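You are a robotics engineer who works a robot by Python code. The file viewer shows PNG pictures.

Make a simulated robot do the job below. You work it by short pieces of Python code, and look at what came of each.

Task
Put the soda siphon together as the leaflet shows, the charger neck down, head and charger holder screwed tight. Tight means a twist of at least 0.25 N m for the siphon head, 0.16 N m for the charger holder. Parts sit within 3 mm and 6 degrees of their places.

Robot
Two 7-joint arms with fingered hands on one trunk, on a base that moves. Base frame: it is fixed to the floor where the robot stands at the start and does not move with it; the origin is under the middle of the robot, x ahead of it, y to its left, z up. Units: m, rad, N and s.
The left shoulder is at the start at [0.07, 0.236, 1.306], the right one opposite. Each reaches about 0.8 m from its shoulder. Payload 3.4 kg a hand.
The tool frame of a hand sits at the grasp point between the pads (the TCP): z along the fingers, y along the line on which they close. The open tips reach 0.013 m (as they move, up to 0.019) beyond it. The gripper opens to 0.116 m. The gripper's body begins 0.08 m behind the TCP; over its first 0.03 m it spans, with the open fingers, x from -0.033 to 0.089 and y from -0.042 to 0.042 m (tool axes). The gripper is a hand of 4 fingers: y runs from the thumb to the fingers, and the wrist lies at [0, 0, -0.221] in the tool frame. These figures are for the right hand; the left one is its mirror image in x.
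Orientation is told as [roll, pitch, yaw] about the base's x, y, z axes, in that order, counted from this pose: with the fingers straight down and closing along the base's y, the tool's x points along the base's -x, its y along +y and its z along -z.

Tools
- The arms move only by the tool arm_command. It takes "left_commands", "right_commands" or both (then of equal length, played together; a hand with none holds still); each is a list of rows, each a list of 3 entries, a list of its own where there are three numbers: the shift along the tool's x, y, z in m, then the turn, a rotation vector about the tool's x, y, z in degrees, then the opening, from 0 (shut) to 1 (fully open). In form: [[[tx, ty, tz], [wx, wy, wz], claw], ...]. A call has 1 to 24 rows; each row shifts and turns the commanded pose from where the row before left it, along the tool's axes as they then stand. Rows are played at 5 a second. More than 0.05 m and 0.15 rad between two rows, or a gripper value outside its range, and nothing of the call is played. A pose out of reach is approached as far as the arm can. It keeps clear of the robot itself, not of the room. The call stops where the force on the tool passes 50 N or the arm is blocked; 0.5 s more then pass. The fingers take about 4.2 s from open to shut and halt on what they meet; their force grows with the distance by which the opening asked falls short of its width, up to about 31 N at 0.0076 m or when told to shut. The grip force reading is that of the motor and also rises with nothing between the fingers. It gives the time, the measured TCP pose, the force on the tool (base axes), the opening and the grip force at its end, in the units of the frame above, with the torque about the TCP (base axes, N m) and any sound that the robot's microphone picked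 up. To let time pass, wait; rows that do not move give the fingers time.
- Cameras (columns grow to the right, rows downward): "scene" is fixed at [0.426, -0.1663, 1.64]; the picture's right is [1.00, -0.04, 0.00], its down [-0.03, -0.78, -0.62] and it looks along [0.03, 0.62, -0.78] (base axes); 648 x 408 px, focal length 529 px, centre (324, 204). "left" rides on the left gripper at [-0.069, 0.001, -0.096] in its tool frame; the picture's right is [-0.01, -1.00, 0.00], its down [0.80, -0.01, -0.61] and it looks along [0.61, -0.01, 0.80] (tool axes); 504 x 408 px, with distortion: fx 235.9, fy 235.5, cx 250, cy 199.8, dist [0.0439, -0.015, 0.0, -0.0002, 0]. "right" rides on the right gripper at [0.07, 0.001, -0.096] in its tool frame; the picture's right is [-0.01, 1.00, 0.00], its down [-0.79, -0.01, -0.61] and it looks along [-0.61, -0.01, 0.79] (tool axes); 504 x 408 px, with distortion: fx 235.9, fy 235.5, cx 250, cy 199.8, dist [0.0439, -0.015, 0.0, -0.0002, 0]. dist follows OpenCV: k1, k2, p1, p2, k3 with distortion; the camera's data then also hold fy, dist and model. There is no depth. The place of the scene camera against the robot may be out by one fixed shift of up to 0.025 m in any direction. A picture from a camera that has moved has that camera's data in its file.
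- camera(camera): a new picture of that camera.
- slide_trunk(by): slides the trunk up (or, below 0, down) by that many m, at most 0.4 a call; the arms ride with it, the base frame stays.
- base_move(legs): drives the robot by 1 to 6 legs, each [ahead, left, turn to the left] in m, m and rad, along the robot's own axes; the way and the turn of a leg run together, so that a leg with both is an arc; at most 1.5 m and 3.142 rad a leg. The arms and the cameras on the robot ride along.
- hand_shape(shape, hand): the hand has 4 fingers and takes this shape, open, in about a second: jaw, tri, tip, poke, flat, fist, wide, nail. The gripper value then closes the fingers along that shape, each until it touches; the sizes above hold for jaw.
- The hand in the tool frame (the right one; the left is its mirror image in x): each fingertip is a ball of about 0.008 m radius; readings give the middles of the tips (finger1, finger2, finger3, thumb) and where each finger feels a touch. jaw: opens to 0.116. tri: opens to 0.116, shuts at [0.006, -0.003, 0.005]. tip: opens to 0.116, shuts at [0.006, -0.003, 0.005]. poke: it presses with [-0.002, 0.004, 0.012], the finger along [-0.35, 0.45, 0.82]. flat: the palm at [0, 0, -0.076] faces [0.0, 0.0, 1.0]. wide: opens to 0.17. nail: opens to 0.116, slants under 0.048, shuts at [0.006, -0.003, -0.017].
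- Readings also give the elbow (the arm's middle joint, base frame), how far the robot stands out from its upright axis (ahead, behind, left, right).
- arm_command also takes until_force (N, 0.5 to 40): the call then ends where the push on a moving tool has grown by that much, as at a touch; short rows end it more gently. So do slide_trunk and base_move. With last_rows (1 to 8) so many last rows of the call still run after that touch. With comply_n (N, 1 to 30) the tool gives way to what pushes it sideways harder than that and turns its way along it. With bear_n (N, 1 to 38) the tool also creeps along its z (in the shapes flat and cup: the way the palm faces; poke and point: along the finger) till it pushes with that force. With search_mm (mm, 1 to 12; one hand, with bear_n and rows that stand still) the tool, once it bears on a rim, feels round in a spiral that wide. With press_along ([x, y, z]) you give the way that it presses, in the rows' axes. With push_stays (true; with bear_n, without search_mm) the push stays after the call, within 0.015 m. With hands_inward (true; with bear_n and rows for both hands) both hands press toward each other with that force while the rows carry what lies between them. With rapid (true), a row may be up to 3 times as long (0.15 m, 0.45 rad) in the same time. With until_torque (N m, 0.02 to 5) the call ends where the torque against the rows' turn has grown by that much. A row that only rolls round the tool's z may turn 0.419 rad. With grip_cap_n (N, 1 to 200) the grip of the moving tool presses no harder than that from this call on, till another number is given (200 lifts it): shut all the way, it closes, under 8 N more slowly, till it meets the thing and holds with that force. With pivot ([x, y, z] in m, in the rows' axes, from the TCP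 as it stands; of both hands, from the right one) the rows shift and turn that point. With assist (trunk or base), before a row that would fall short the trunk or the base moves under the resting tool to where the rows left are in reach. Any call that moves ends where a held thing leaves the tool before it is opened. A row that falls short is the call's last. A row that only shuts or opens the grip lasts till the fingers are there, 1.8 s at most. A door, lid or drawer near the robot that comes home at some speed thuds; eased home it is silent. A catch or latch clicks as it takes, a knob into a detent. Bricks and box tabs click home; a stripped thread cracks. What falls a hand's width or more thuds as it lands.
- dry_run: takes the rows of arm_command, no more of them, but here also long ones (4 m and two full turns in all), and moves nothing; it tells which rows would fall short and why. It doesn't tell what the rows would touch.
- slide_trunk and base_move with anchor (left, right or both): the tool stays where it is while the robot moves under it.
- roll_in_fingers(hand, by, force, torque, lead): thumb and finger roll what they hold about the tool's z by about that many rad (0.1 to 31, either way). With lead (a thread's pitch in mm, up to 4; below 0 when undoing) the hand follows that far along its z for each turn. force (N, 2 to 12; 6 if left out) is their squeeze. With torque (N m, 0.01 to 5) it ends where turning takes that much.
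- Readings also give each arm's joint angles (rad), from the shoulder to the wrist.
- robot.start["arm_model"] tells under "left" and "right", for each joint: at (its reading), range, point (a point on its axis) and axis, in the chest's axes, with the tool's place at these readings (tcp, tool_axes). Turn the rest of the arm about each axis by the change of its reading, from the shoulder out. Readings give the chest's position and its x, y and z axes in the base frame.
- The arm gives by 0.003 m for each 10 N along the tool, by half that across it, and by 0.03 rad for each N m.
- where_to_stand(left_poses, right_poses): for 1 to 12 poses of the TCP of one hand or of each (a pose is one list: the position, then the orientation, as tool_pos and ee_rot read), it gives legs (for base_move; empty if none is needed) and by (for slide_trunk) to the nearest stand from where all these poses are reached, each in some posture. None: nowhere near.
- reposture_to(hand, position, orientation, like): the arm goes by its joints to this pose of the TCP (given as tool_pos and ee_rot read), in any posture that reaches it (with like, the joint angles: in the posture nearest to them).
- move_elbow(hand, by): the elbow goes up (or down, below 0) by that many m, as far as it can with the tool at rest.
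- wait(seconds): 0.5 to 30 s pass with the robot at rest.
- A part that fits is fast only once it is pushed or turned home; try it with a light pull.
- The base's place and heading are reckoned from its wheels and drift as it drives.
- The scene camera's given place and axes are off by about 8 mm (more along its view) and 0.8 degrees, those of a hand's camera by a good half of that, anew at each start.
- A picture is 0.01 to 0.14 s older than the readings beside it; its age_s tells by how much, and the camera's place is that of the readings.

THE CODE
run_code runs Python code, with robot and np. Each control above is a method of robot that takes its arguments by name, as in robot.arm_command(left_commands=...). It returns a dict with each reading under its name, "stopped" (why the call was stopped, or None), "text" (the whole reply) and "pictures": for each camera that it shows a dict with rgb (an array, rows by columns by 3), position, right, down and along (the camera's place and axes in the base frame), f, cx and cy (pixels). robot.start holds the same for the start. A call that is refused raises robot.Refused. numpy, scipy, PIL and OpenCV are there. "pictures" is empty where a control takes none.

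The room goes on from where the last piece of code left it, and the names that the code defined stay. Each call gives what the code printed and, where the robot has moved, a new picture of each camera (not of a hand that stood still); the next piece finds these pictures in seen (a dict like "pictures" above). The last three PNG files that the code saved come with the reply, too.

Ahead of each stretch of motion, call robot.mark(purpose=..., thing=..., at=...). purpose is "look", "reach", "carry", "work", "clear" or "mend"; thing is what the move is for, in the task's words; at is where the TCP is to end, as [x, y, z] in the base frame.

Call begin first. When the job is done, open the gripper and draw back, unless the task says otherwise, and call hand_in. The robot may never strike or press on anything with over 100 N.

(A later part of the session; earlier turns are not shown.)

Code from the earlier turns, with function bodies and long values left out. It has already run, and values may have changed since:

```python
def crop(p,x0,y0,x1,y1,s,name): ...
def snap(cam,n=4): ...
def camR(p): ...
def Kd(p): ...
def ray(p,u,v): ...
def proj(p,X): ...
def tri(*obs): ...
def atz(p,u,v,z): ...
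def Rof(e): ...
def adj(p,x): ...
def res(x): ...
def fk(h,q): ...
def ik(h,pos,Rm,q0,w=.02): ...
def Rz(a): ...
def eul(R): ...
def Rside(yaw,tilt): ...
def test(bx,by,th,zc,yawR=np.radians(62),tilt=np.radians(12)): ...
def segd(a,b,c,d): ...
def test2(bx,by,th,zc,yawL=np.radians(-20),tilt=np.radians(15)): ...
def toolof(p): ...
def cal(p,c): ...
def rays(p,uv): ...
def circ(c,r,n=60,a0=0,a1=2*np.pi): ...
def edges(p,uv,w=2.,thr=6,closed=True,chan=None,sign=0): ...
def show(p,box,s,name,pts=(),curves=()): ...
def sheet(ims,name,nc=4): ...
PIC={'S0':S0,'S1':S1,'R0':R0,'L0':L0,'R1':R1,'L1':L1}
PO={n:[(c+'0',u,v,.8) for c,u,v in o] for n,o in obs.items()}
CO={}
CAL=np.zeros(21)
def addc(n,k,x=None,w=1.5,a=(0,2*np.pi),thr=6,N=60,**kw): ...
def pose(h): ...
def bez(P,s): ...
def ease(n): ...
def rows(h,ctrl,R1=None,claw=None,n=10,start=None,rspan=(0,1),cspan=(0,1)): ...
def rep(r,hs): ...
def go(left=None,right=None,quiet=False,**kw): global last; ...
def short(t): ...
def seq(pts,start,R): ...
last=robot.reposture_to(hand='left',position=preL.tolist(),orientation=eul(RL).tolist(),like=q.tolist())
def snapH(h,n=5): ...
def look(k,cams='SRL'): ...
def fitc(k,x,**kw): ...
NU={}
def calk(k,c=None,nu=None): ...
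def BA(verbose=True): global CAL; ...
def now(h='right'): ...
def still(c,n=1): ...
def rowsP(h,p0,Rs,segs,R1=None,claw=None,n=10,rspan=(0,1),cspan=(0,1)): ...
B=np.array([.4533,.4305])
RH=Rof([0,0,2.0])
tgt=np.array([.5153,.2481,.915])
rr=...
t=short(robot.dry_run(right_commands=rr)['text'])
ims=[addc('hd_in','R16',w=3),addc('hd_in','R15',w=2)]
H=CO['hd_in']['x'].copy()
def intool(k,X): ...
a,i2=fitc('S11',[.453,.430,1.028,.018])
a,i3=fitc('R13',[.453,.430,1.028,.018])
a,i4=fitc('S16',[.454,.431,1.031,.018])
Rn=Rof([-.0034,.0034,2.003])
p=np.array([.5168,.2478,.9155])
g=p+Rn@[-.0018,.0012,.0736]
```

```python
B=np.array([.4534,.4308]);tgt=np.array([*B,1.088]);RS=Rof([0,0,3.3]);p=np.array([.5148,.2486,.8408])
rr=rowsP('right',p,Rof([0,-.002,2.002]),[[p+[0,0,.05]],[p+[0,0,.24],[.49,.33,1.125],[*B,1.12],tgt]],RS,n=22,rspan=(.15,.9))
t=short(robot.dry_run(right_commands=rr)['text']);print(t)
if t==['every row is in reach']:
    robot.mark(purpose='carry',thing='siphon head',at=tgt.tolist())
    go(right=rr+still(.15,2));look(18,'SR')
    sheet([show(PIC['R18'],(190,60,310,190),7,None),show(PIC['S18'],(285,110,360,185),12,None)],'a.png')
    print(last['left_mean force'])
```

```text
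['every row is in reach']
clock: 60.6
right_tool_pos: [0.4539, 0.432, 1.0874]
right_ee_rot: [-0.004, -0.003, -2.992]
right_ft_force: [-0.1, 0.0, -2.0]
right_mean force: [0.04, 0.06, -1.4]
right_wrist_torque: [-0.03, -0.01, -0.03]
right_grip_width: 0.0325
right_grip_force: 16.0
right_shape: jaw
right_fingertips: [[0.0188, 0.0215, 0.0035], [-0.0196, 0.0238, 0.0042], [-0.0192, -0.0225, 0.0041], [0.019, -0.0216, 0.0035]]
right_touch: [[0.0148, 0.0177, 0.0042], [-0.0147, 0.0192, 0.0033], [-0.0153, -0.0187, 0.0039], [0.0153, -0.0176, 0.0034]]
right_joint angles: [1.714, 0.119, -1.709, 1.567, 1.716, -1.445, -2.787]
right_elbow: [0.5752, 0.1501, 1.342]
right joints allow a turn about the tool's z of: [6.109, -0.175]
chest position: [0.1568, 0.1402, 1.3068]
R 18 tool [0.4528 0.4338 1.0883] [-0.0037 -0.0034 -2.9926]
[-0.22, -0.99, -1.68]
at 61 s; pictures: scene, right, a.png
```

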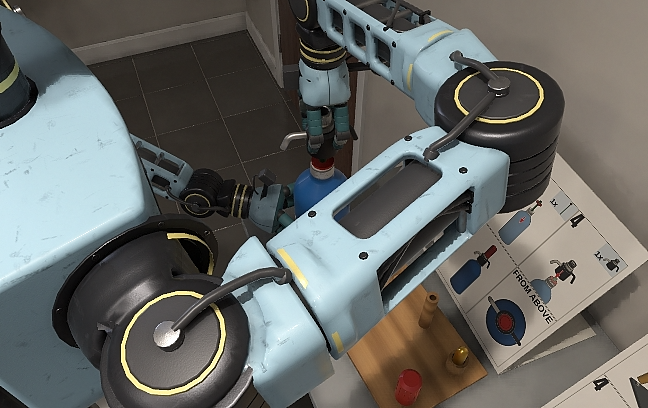

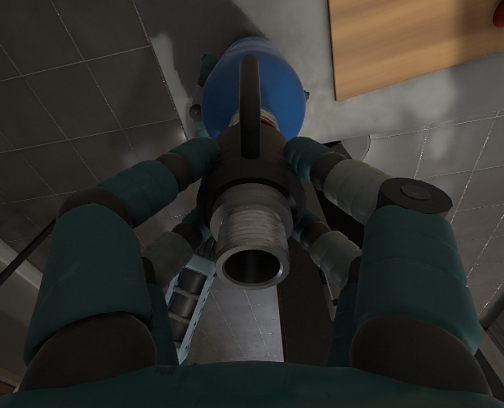

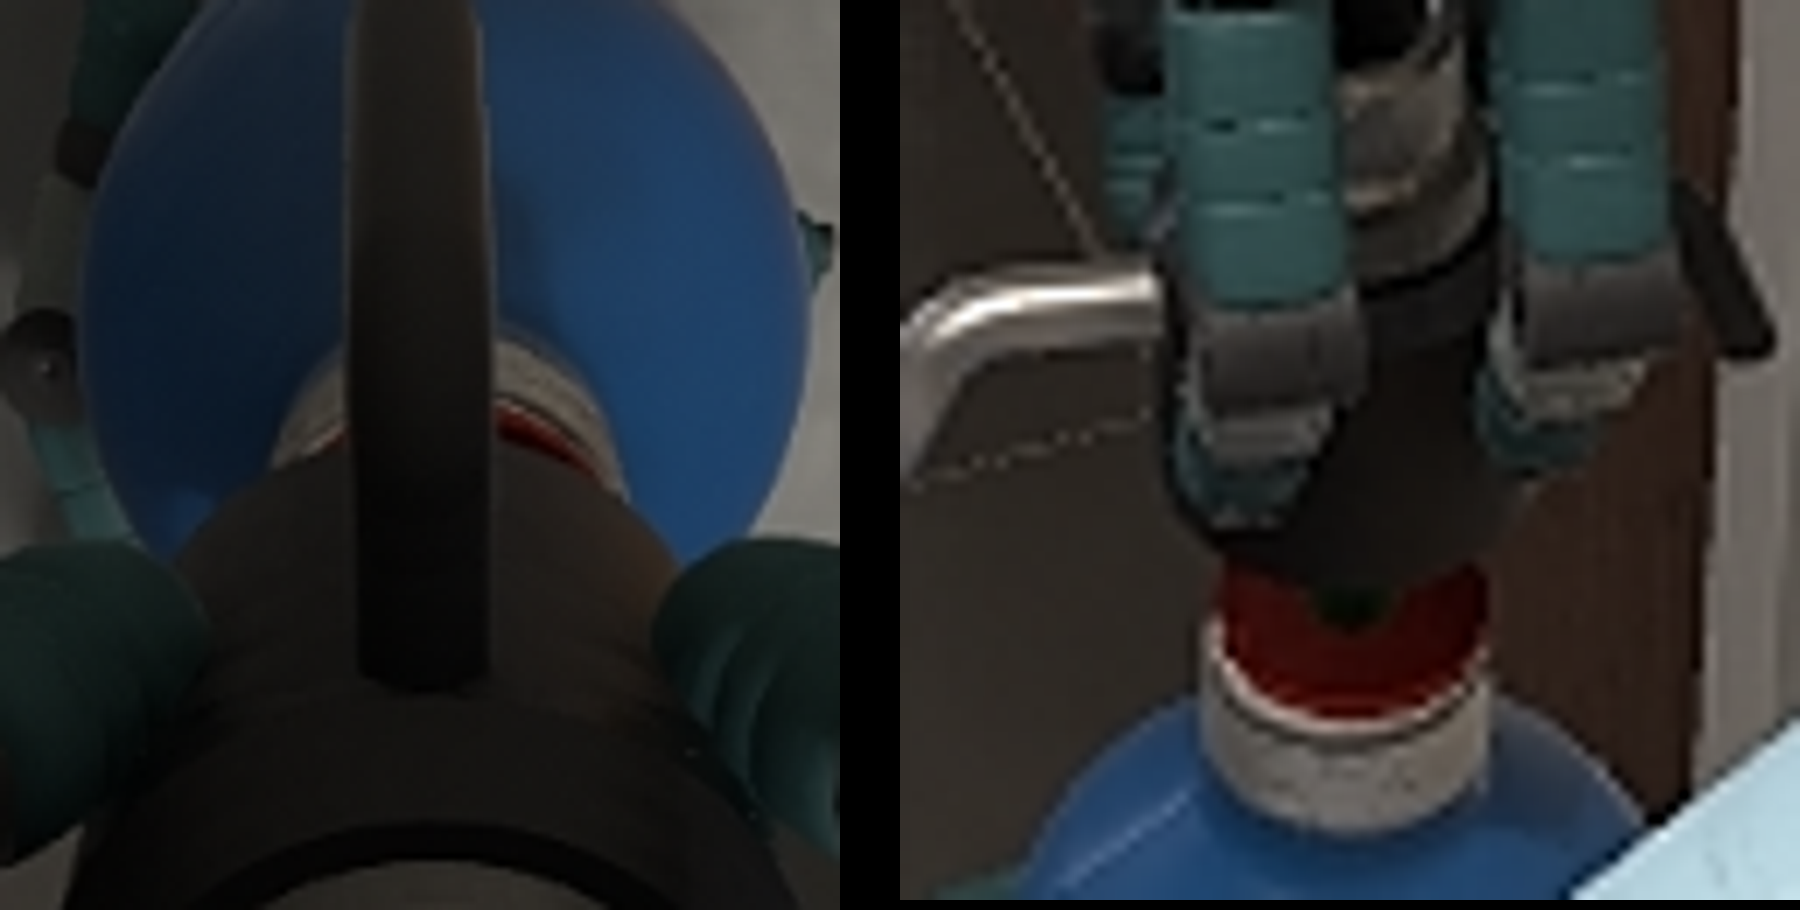

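```python
c=.15
robot.mark(purpose='carry',thing='siphon head',at=[*B,1.053])
go(right=[[[0,.001,.006],[0,0,0],c],[[0,.0008,.008],[0,0,0],c],[[0,.0003,.005],[0,0,0],c],[[0,0,.002],[0,0,0],c]]);look(19,'SR')
def bright(p,g=.6):
    q=dict(p);q['rgb']=(255*(p['rgb']/255.)**g).astype(np.uint8);return q
sheet([show(bright(PIC['R19']),(185,60,315,190),6.9,None),show(bright(PIC['S19']),(295,125,350,185),15,None)],'a.png')
```

```text
clock: 61.9
right_tool_pos: [0.4539, 0.429, 1.0655]
right_ee_rot: [-0.006, -0.003, -2.992]
right_ft_force: [0.3, 0.2, -1.0]
right_wrist_torque: [-0.01, -0.01, -0.01]
right_grip_width: 0.0325
right_grip_force: 15.3
right_shape: jaw
right_fingertips: [[0.0188, 0.0215, 0.0035], [-0.0196, 0.0238, 0.0042], [-0.0192, -0.0225, 0.0041], [0.019, -0.0216, 0.0035]]
right_touch: [[0.0146, 0.0184, 0.0041], [-0.0158, 0.019, 0.0037], [-0.0149, -0.0193, 0.0038], [0.0154, -0.0177, 0.0039]]
right_joint angles: [1.677, 0.124, -1.735, 1.58, 1.677, -1.412, -2.779]
right_elbow: [0.5734, 0.1516, 1.3323]
right joints allow a turn about the tool's z of: [6.109, -0.175]
chest position: [0.1569, 0.1402, 1.3068]
R 19 tool [0.4538 0.4303 1.0666] [-0.0049 -0.0047 -2.9907]
at 62 s; pictures: scene, right, a.png
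```

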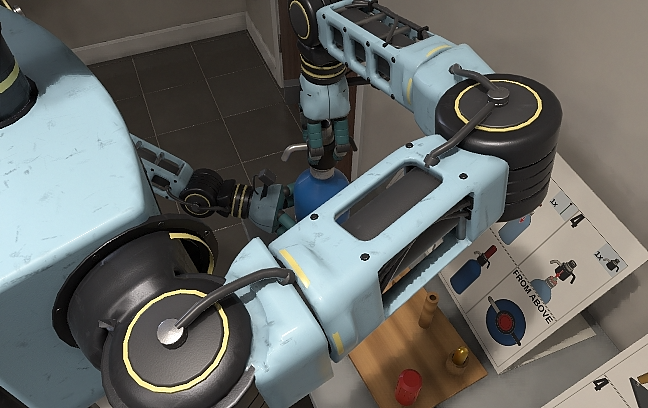

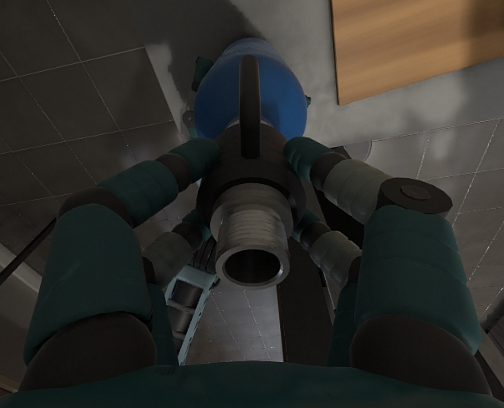

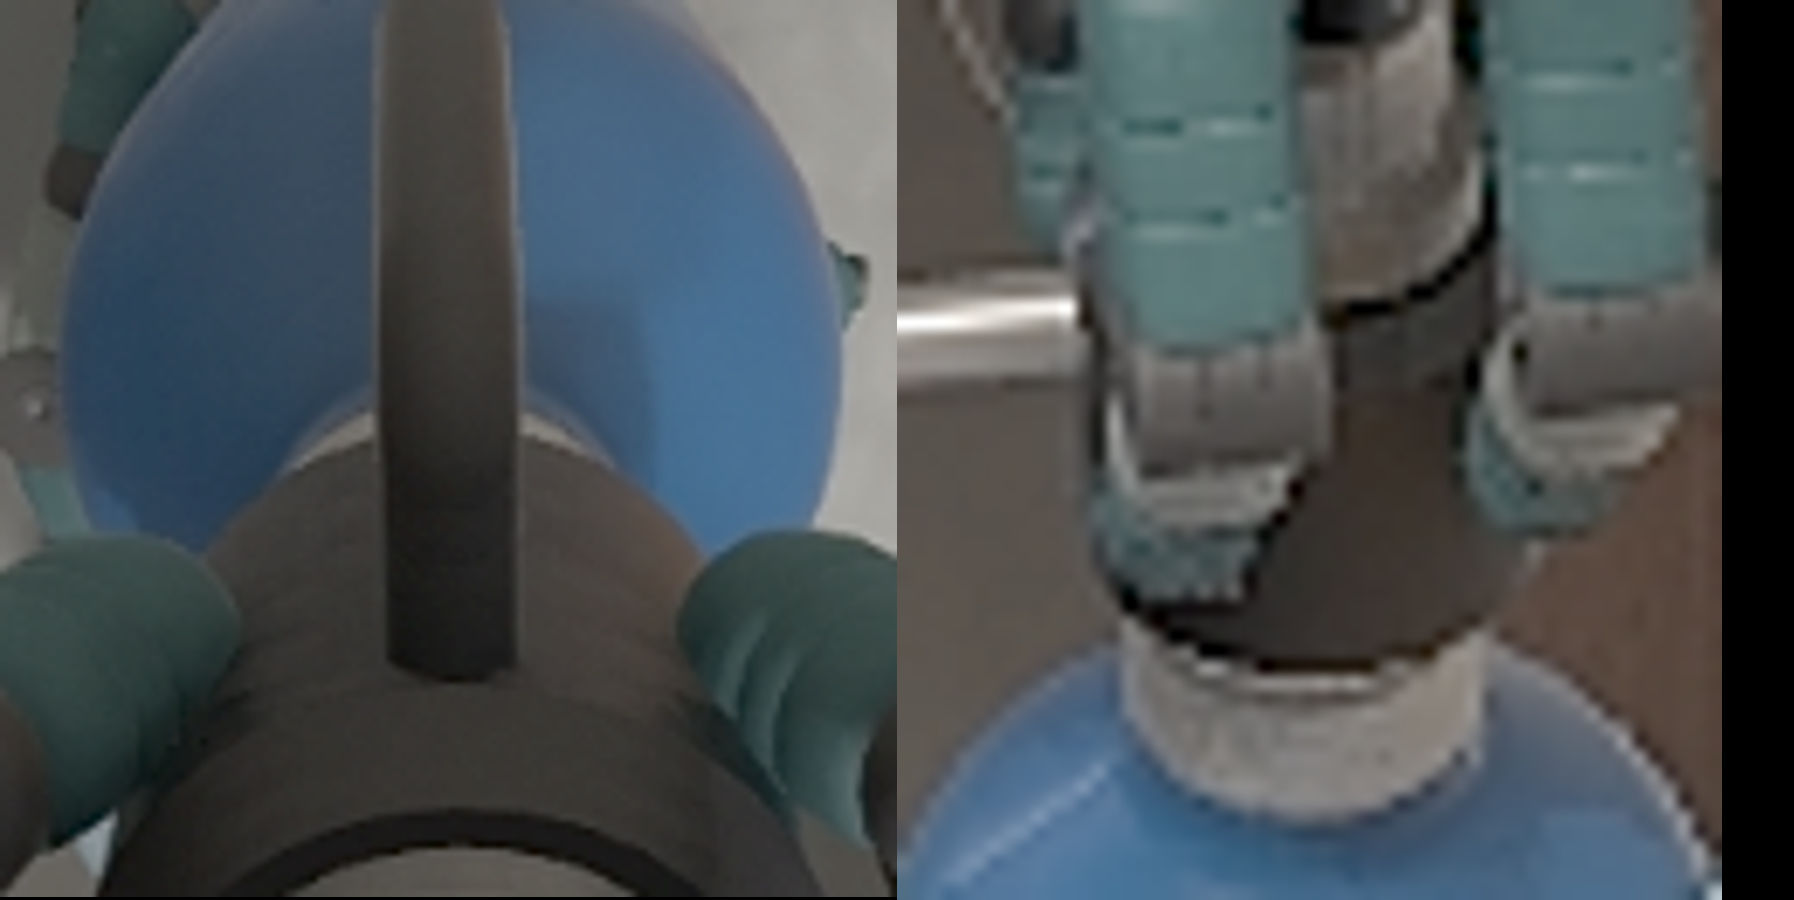

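```python
go(right=[[[.0004,-.0002,.002],[0,0,0],c]]+[[[0,0,.002],[0,0,0],c]]*11,until_force=4);look(20,'SR')
sheet([show(bright(PIC['R20']),(185,60,315,190),6.9,None),show(bright(PIC['S20']),(295,125,350,185),15,None)],'a.png');print(last['left_ft_force'],last['left_wrist_torque'])
```

```text
clock: 64.9
right_tool_pos: [0.4546, 0.4294, 1.0462]
right_ee_rot: [-0.004, -0.005, -2.992]
right_ft_force: [-0.3, 0.6, 0.7]
right_wrist_torque: [-0.02, 0.06, 0.0]
right_grip_width: 0.0326
right_grip_force: 16.4
right_shape: jaw
right_fingertips: [[0.0188, 0.0215, 0.0035], [-0.0187, 0.0213, 0.0042], [-0.0192, -0.0225, 0.0041], [0.019, -0.0216, 0.0035]]
right_touch: [[0.0148, 0.0188, 0.0035], [-0.0147, 0.0183, 0.0043], [-0.0155, -0.0202, 0.0043], [0.0148, -0.0186, 0.0034]]
right_joint angles: [1.641, 0.117, -1.758, 1.567, 1.644, -1.386, -2.78]
right_elbow: [0.574, 0.1508, 1.3195]
right joints allow a turn about the tool's z of: [6.109, -0.175]
chest position: [0.157, 0.1404, 1.3066]
stopped in row 12 (right hand): the force on the tool changed by as much as was asked; the commanded pose now lies on the row's line, as far along as the tool got
R 20 tool [0.4547 0.4314 1.0464] [-0.0043 -0.005  -2.991 ]
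[0.3, -0.9, -4.6] [0.02, -0.07, -0.04]
at 65 s; pictures: scene, right, a.png
```

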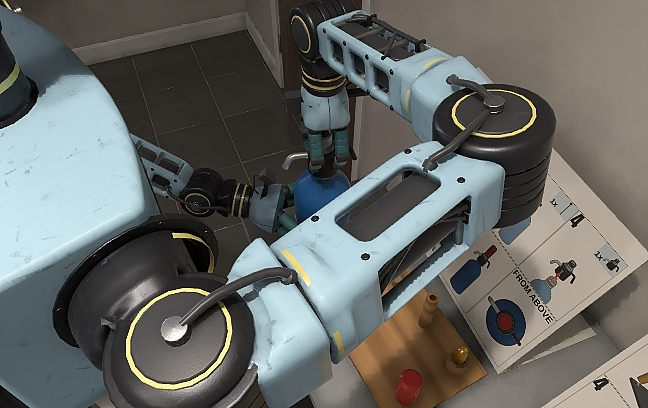

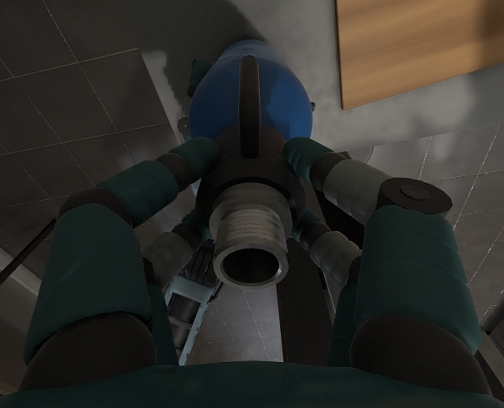

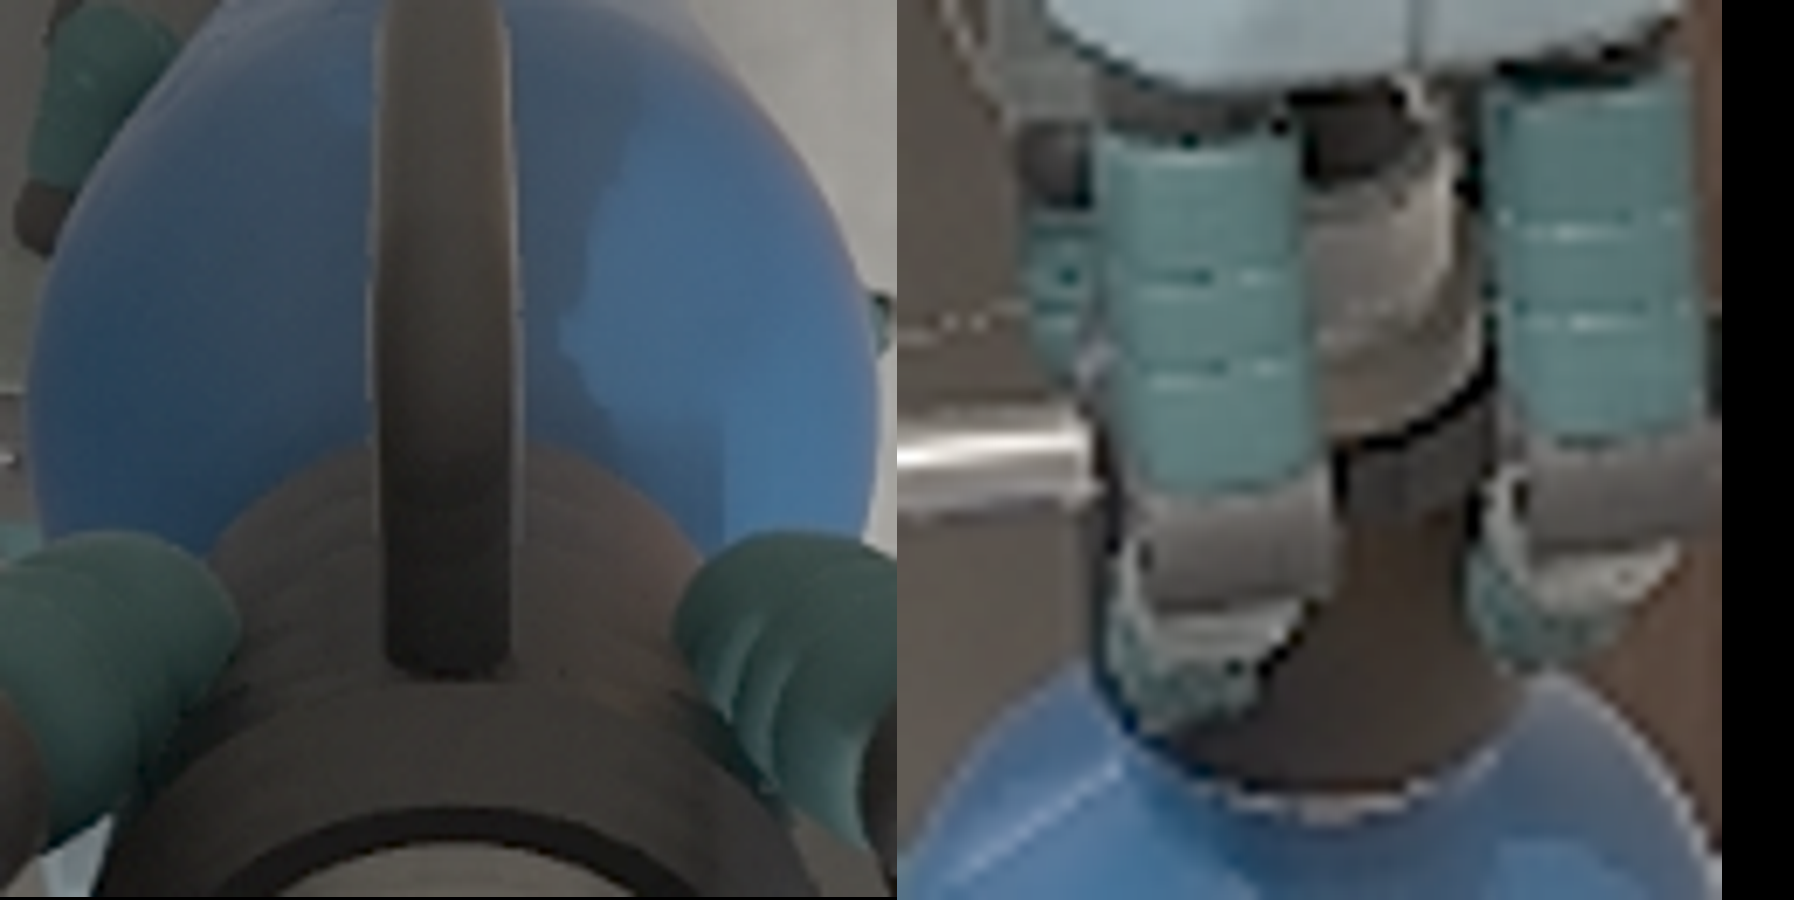

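```python
def stat(r=None):
    r=r or last
    print('t',r['clock'],'pos',r['right_tool_pos'],'rot',r['right_ee_rot'],'F',r.get('right_mean force',r['right_ft_force']),'T',r['right_wrist_torque'],'j7',r['right_joint angles'][6],'w',r['right_grip_width'],'g',r['right_grip_force'],'| L F',r.get('left_mean force',r['left_ft_force']),'T',r['left_wrist_torque'],'|',r['stopped'],[l for l in r['text'].split('\n') if 'sound' in l or 'heard' in l])
robot.mark(purpose='work',thing='siphon head',at=[*B,1.042])
go(right=[[[0,0,0],[0,0,a],c] for a in [5,9]+[12]*13],bear_n=4,until_torque=.15,grip_cap_n=11);stat();look(21,'SR')
sheet([show(bright(PIC['R21']),(150,40,350,300),3.45,None),show(bright(PIC['S21']),(285,125,360,200),12,None)],'a.png')
```

```text
clock: 68.6
right_tool_pos: [0.4552, 0.4319, 1.0454]
right_ee_rot: [-0.002, 0.005, 0.328]
right_ft_force: [0.1, 1.0, 2.0]
right_wrist_torque: [-0.03, 0.07, 0.03]
right_grip_width: 0.0323
right_grip_force: 11.0
right_shape: jaw
right_fingertips: [[0.0188, 0.0215, 0.0035], [-0.019, 0.0235, 0.004], [-0.0189, -0.0238, 0.0033], [0.0194, -0.0229, 0.0035]]
right_touch: [[0.0148, 0.0185, 0.004], [-0.0149, 0.0195, 0.0038], [-0.0148, -0.0207, 0.0044], [0.0152, -0.0186, 0.0046]]
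right_joint angles: [1.581, 0.12, -1.698, 1.56, 1.587, -1.443, 0.182]
right_elbow: [0.5765, 0.1504, 1.3063]
right joints allow a turn about the tool's z of: [2.793, -3.142]
chest position: [0.157, 0.1406, 1.3068]
t 68.6 pos [0.4552, 0.4319, 1.0454] rot [-0.002, 0.005, 0.328] F [0.1, 1.0, 2.0] T [-0.03, 0.07, 0.03] j7 0.182 w 0.0323 g 11.0 | L F [-0.2, -1.1, -6.6] T [0.03, -0.07, -0.05] | None []
R 21 tool [0.455  0.4297 1.0457] [-0.0034  0.0066  0.3313]
at 69 s; pictures: scene, right, a.png
```

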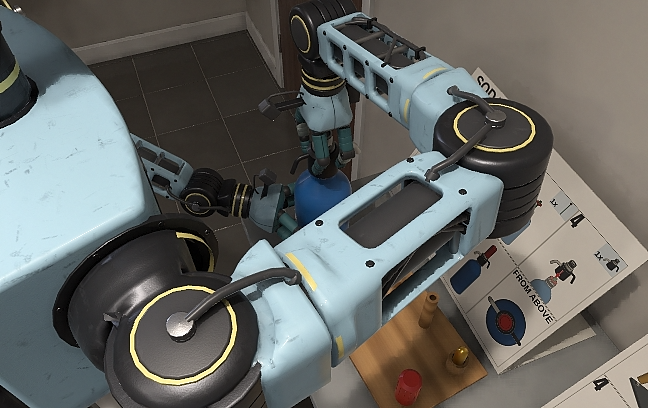

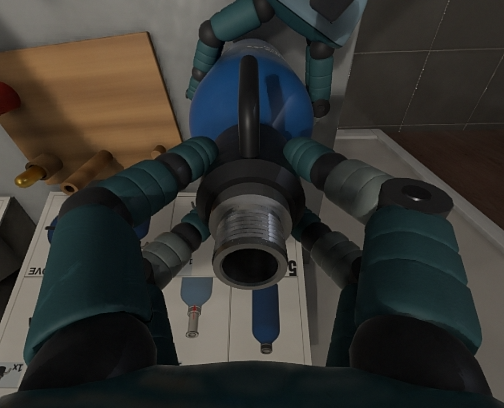

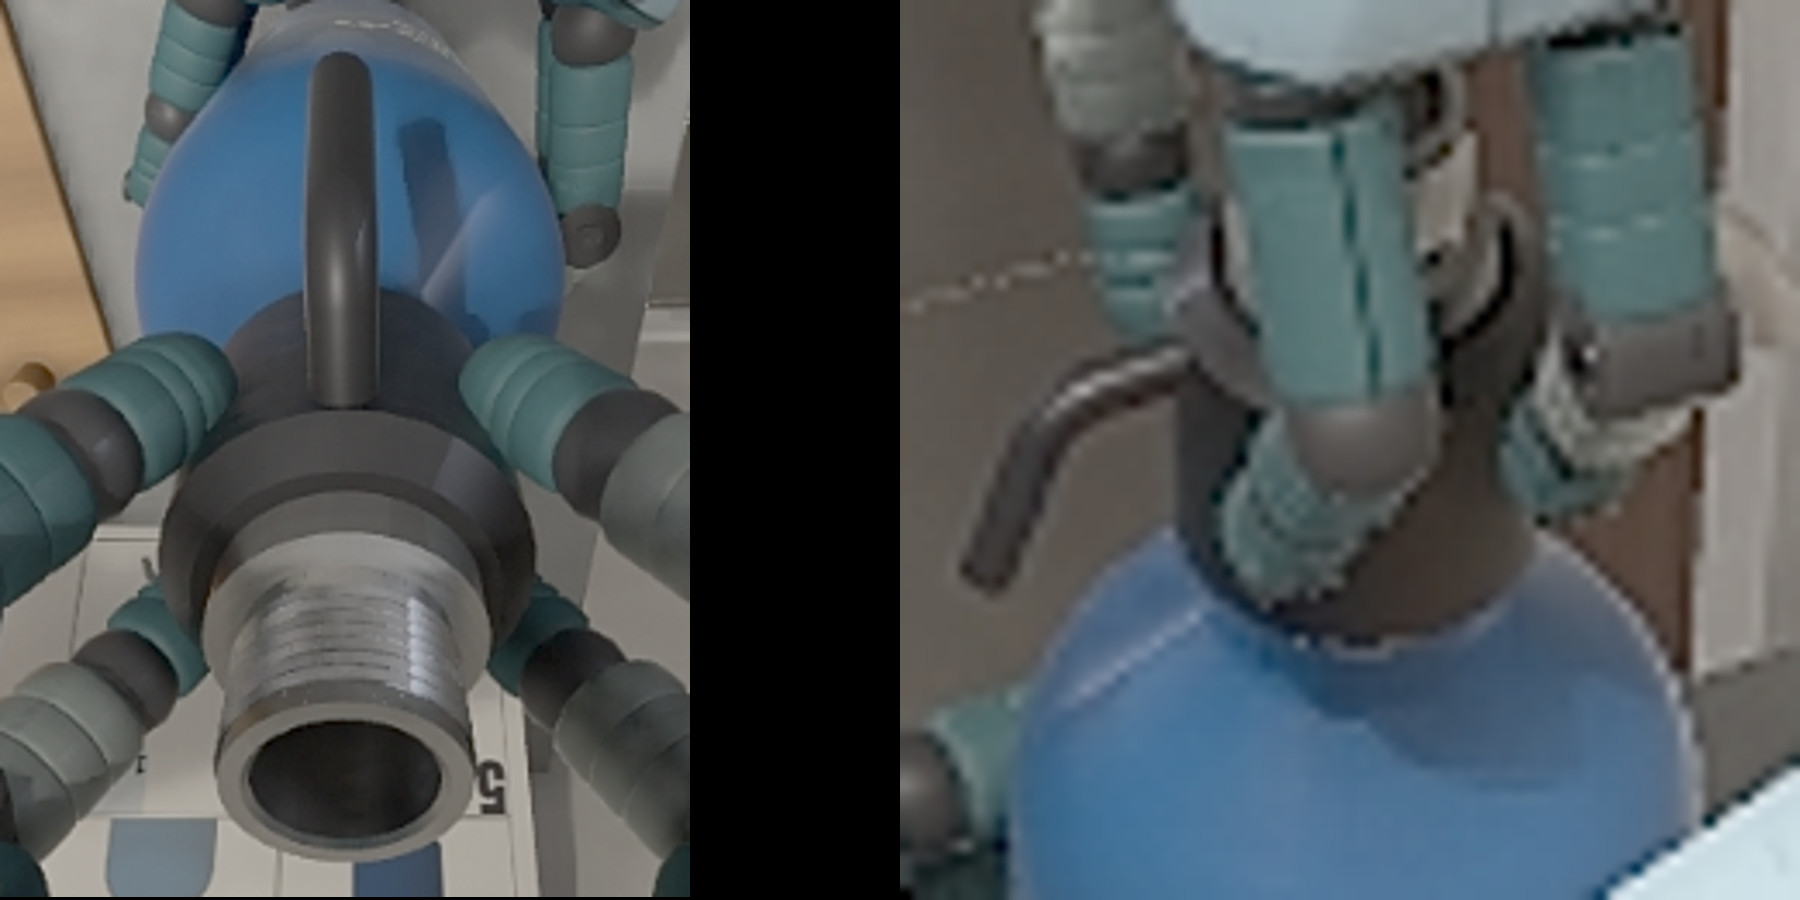

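```python
go(right=[[[0,0,0],[0,0,a],c] for a in [6,10]+[12]*10+[10,6,3]],bear_n=4,until_torque=.15,quiet=True);stat();look(22,'SR')
sheet([show(bright(PIC['R22']),(150,40,350,300),3.45,None),show(bright(PIC['S22']),(285,125,360,200),12,None)],'a.png')
```

```text
t 72.2 pos [0.4546, 0.4308, 1.0444] rot [-0.003, -0.004, -2.376] F [-0.3, 1.4, 1.6] T [0.04, -0.01, 0.03] j7 2.885 w 0.0329 g 10.9 | L F [0.3, -2.4, -6.9] T [0.07, -0.1, -0.04] | None []
R 22 tool [0.4549 0.4311 1.0445] [-0.0025 -0.0013 -2.3745]
at 72 s; pictures: scene, right, a.png
```

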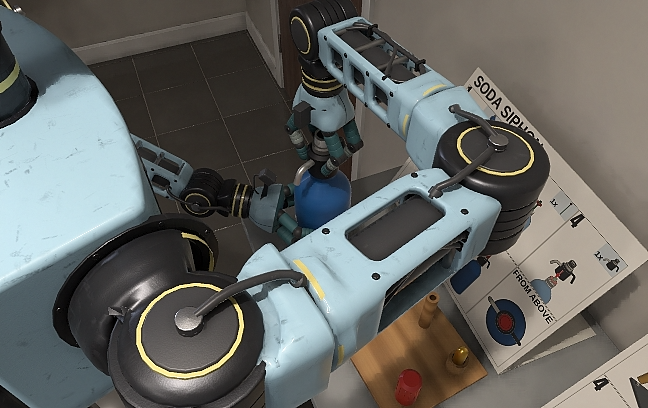

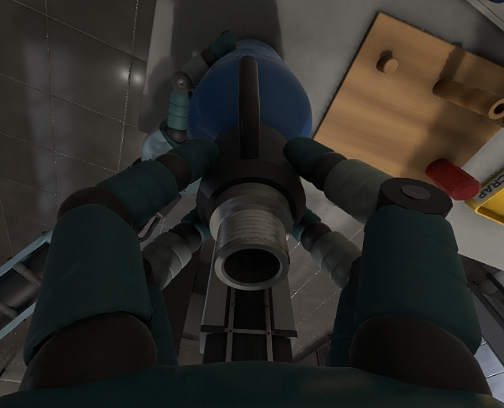

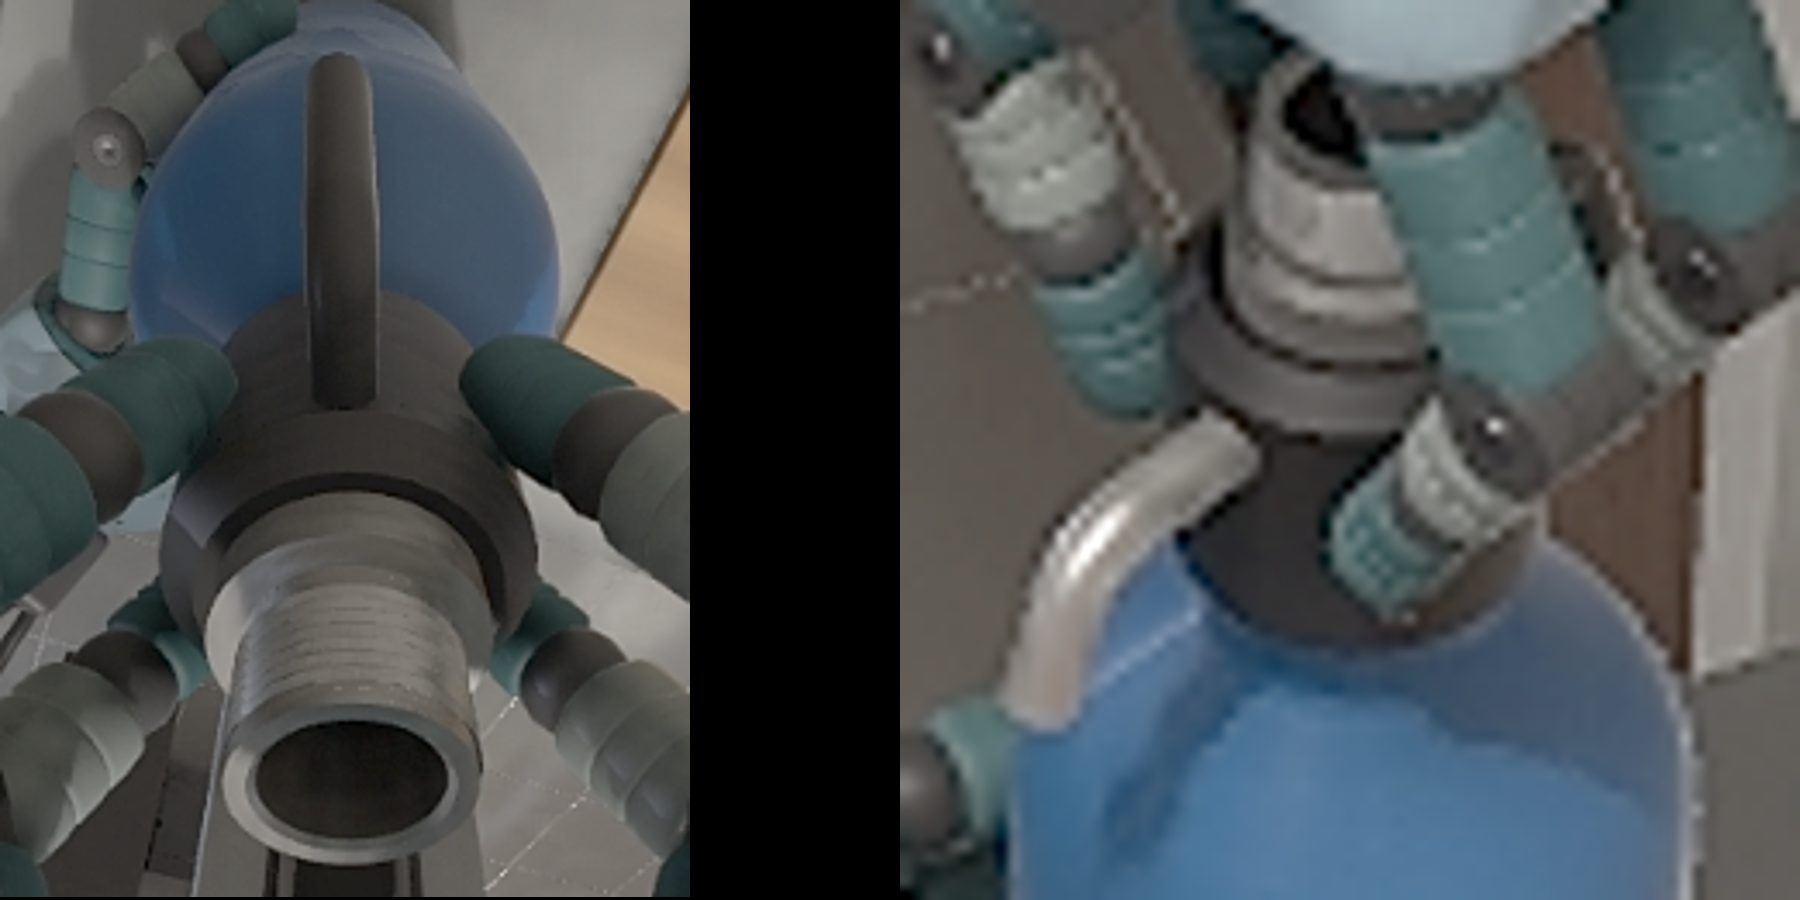

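```python
o=.42
back=[6,18]+[23.4]*10+[12]
rr=still(o)+[[[0,0,-.008],[0,0,0],o],[[0,0,-.014],[0,0,0],o],[[0,0,-.010],[0,0,-back[0]],o]]+[[[0,0,0],[0,0,-a],o] for a in back[1:]]
print(sum(back))
go(right=rr,quiet=True);stat();look(23,'SR')
p=calk('R23');zt=1.0445+.0437
a,i1=fitc('R23',[.454,.4308,zt,.0097],w=4);print(intool('R23',a[:3]),intool('R23',[*a[:2],1.0445]))
sheet([show(bright(PIC['R23']),(150,60,350,260),4.5,None),show(bright(PIC['S23']),(285,115,360,190),12,None)],'a.png');sheet([i1],'b.png')
```

```text
270.0
t 76.6 pos [0.4564, 0.431, 1.0766] rot [0.002, -0.001, 2.334] F [0.3, -0.4, 0.4] T [-0.01, 0.01, 0.0] j7 -1.822 w 0.0491 g 0.2 | L F [-1.0, -0.8, -6.1] T [0.0, -0.13, 0.02] | None []
R 23 tool [0.4574 0.4322 1.0765] [-0.002   0.0012  2.3357]
_ R23 [0.4558 0.4326 1.0882 0.0098] 57 0.27
[-0.0013  0.0009 -0.0117] [-0.0014  0.001   0.032 ]
at 77 s; pictures: scene, right, a.png, b.png
```

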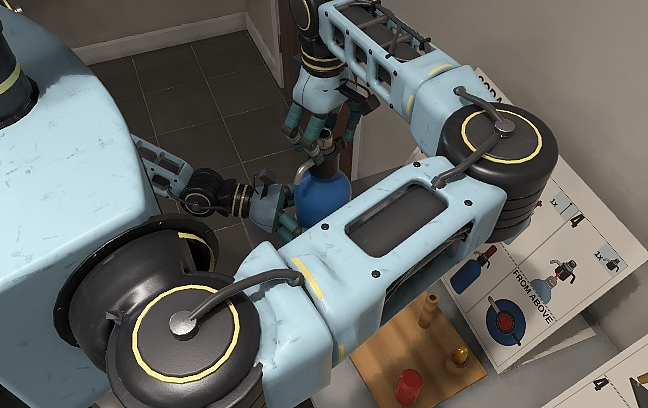

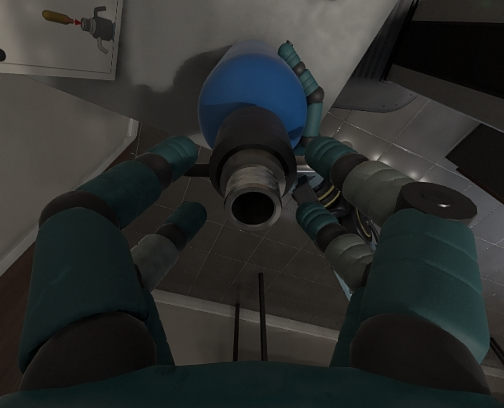

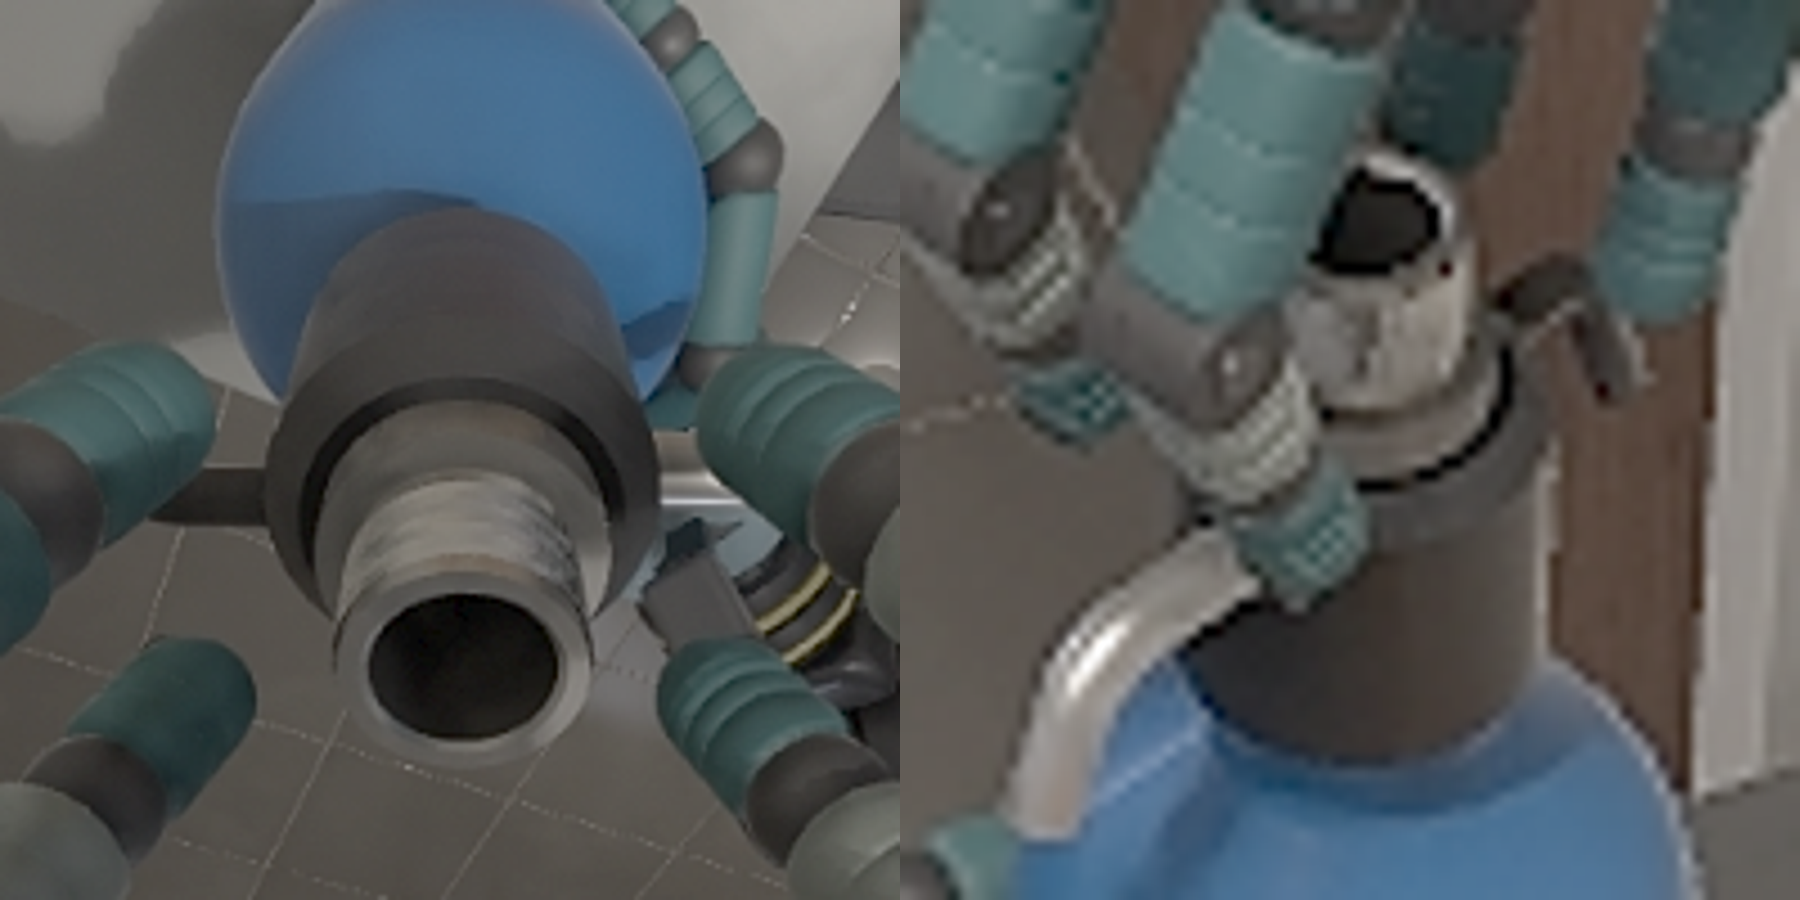

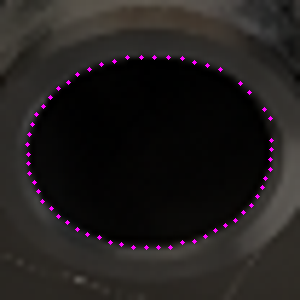

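```python
rr=[[[-.0008,.001,.008],[0,0,0],o],[[-.0006,.0006,.014],[0,0,0],o],[[0,0,.010],[0,0,0],o]]+still(c,2)
p,R=pose('left');lr=rows('left',[p+[0,0,-.001]],n=2)+still(.7,3)
# the grip cap is left as it is for each hand
go(lr,rr);stat();look(24,'SR')
sheet([show(bright(PIC['R24']),(130,60,370,300),3.75,None),show(bright(PIC['S24']),(285,115,360,190),12,None)],'a.png')
```

```text
clock: 79.0
left_tool_pos: [0.4571, 0.4288, 0.8828]
left_ee_rot: [0.004, -1.397, -0.181]
left_ft_force: [-1.0, 0.1, -0.1]
left_mean force: [-0.01, 1.15, 0.51]
left_wrist_torque: [0.06, -0.17, 0.04]
left_grip_width: 0.0925
left_grip_force: 27.8
left_shape: jaw
left_fingertips: [[-0.0192, 0.0528, 0.0059], [0.0184, 0.0527, 0.0058], [0.0187, -0.0512, 0.0058], [-0.0191, -0.0519, 0.0044]]
left_touch: [[-0.019, 0.049, -0.0081], [0.019, 0.0493, -0.0009], [0.0183, -0.047, -0.005], [-0.019, -0.047, -0.0117]]
left_joint angles: [0.07, 0.742, -1.04, 1.662, -2.382, -0.337, -1.827]
left_elbow: [-0.0042, 0.5189, 1.0871]
right_tool_pos: [0.4536, 0.4299, 1.0423]
right_ee_rot: [0.0, 0.001, 2.332]
right_ft_force: [1.4, 1.2, 0.5]
right_mean force: [0.54, 0.93, 0.49]
right_wrist_torque: [0.0, -0.03, 0.04]
right_grip_width: 0.0302
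right_grip_force: 7.4
right_shape: jaw
right_fingertips: [[0.0188, 0.0227, 0.004], [-0.0194, 0.0251, 0.0051], [-0.0186, -0.0247, 0.006], [0.0193, -0.0209, 0.0039]]
right_touch: [[0.0151, 0.0174, 0.0053], [-0.0148, 0.0196, 0.0049], [-0.0144, -0.0206, 0.0052], [0.0149, -0.0175, 0.0062]]
right_joint angles: [1.503, 0.129, -1.62, 1.569, 1.499, -1.511, -1.815]
right_elbow: [0.5786, 0.1468, 1.2883]
left joints allow a turn about the tool's z of: [1.571, -5.061]
right joints allow a turn about the tool's z of: [5.061, -1.047]
chest position: [0.1574, 0.1394, 1.3053]
t 79.0 pos [0.4536, 0.4299, 1.0423] rot [0.0, 0.001, 2.332] F [0.54, 0.93, 0.49] T [0.0, -0.03, 0.04] j7 -1.815 w 0.0302 g 7.4 | L F [-0.01, 1.15, 0.51] T [0.06, -0.17, 0.04] | None []
R 24 tool [0.4563 0.4306 1.0443] [-0.0021  0.0018  2.3315]
at 79 s; pictures: scene, right, a.png
```

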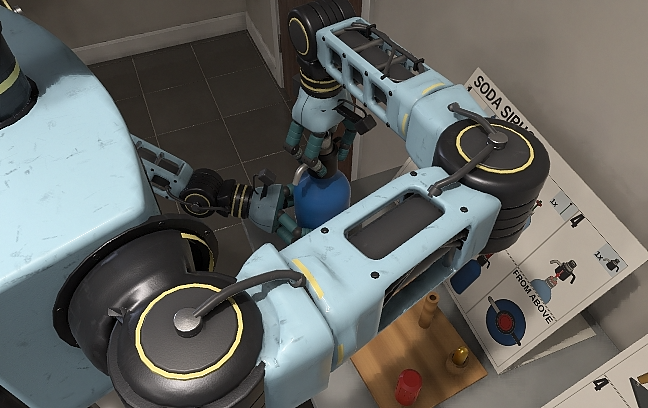

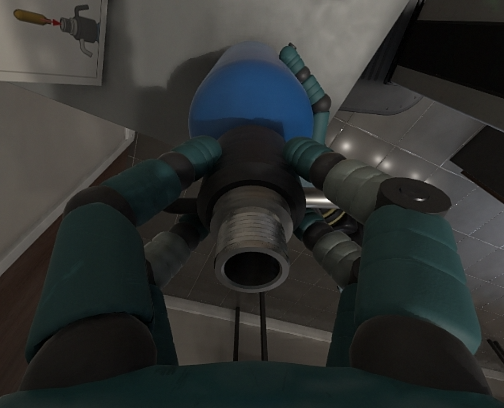

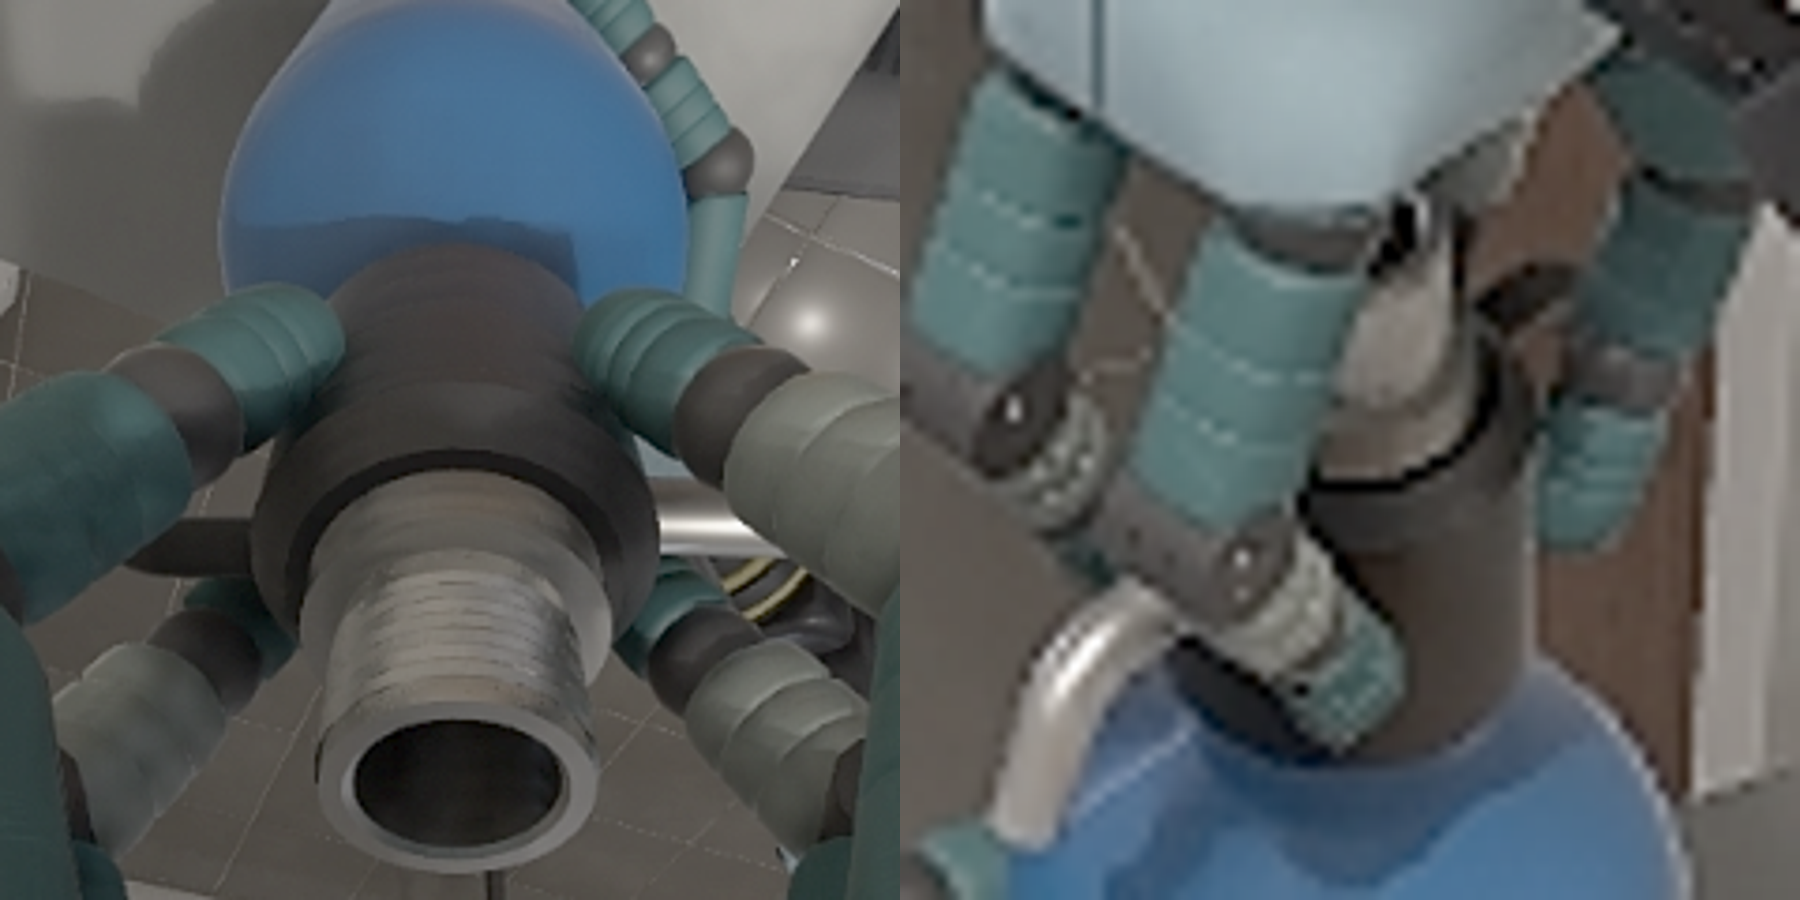

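```python
go(right=[[[0,0,0],[0,0,a],c] for a in [4]+[8]*23],bear_n=3,until_torque=.11,quiet=True);stat();look(25,'SR')
sheet([show(bright(PIC['R25']),(130,60,370,300),3.75,None),show(bright(PIC['S25']),(285,115,360,190),12,None)],'a.png')
```

```text
t 84.4 pos [0.4528, 0.4284, 1.0431] rot [-0.001, 0.009, -0.949] F [-0.9, 3.8, 2.4] T [0.09, 0.02, 0.06] j7 1.436 w 0.0303 g 11.5 | L F [1.9, -3.2, -1.0] T [0.15, -0.07, -0.04] | None []
R 25 tool [0.4525 0.4292 1.0421] [-0.0027  0.0101 -0.9455]
at 84 s; pictures: scene, right, a.png
```

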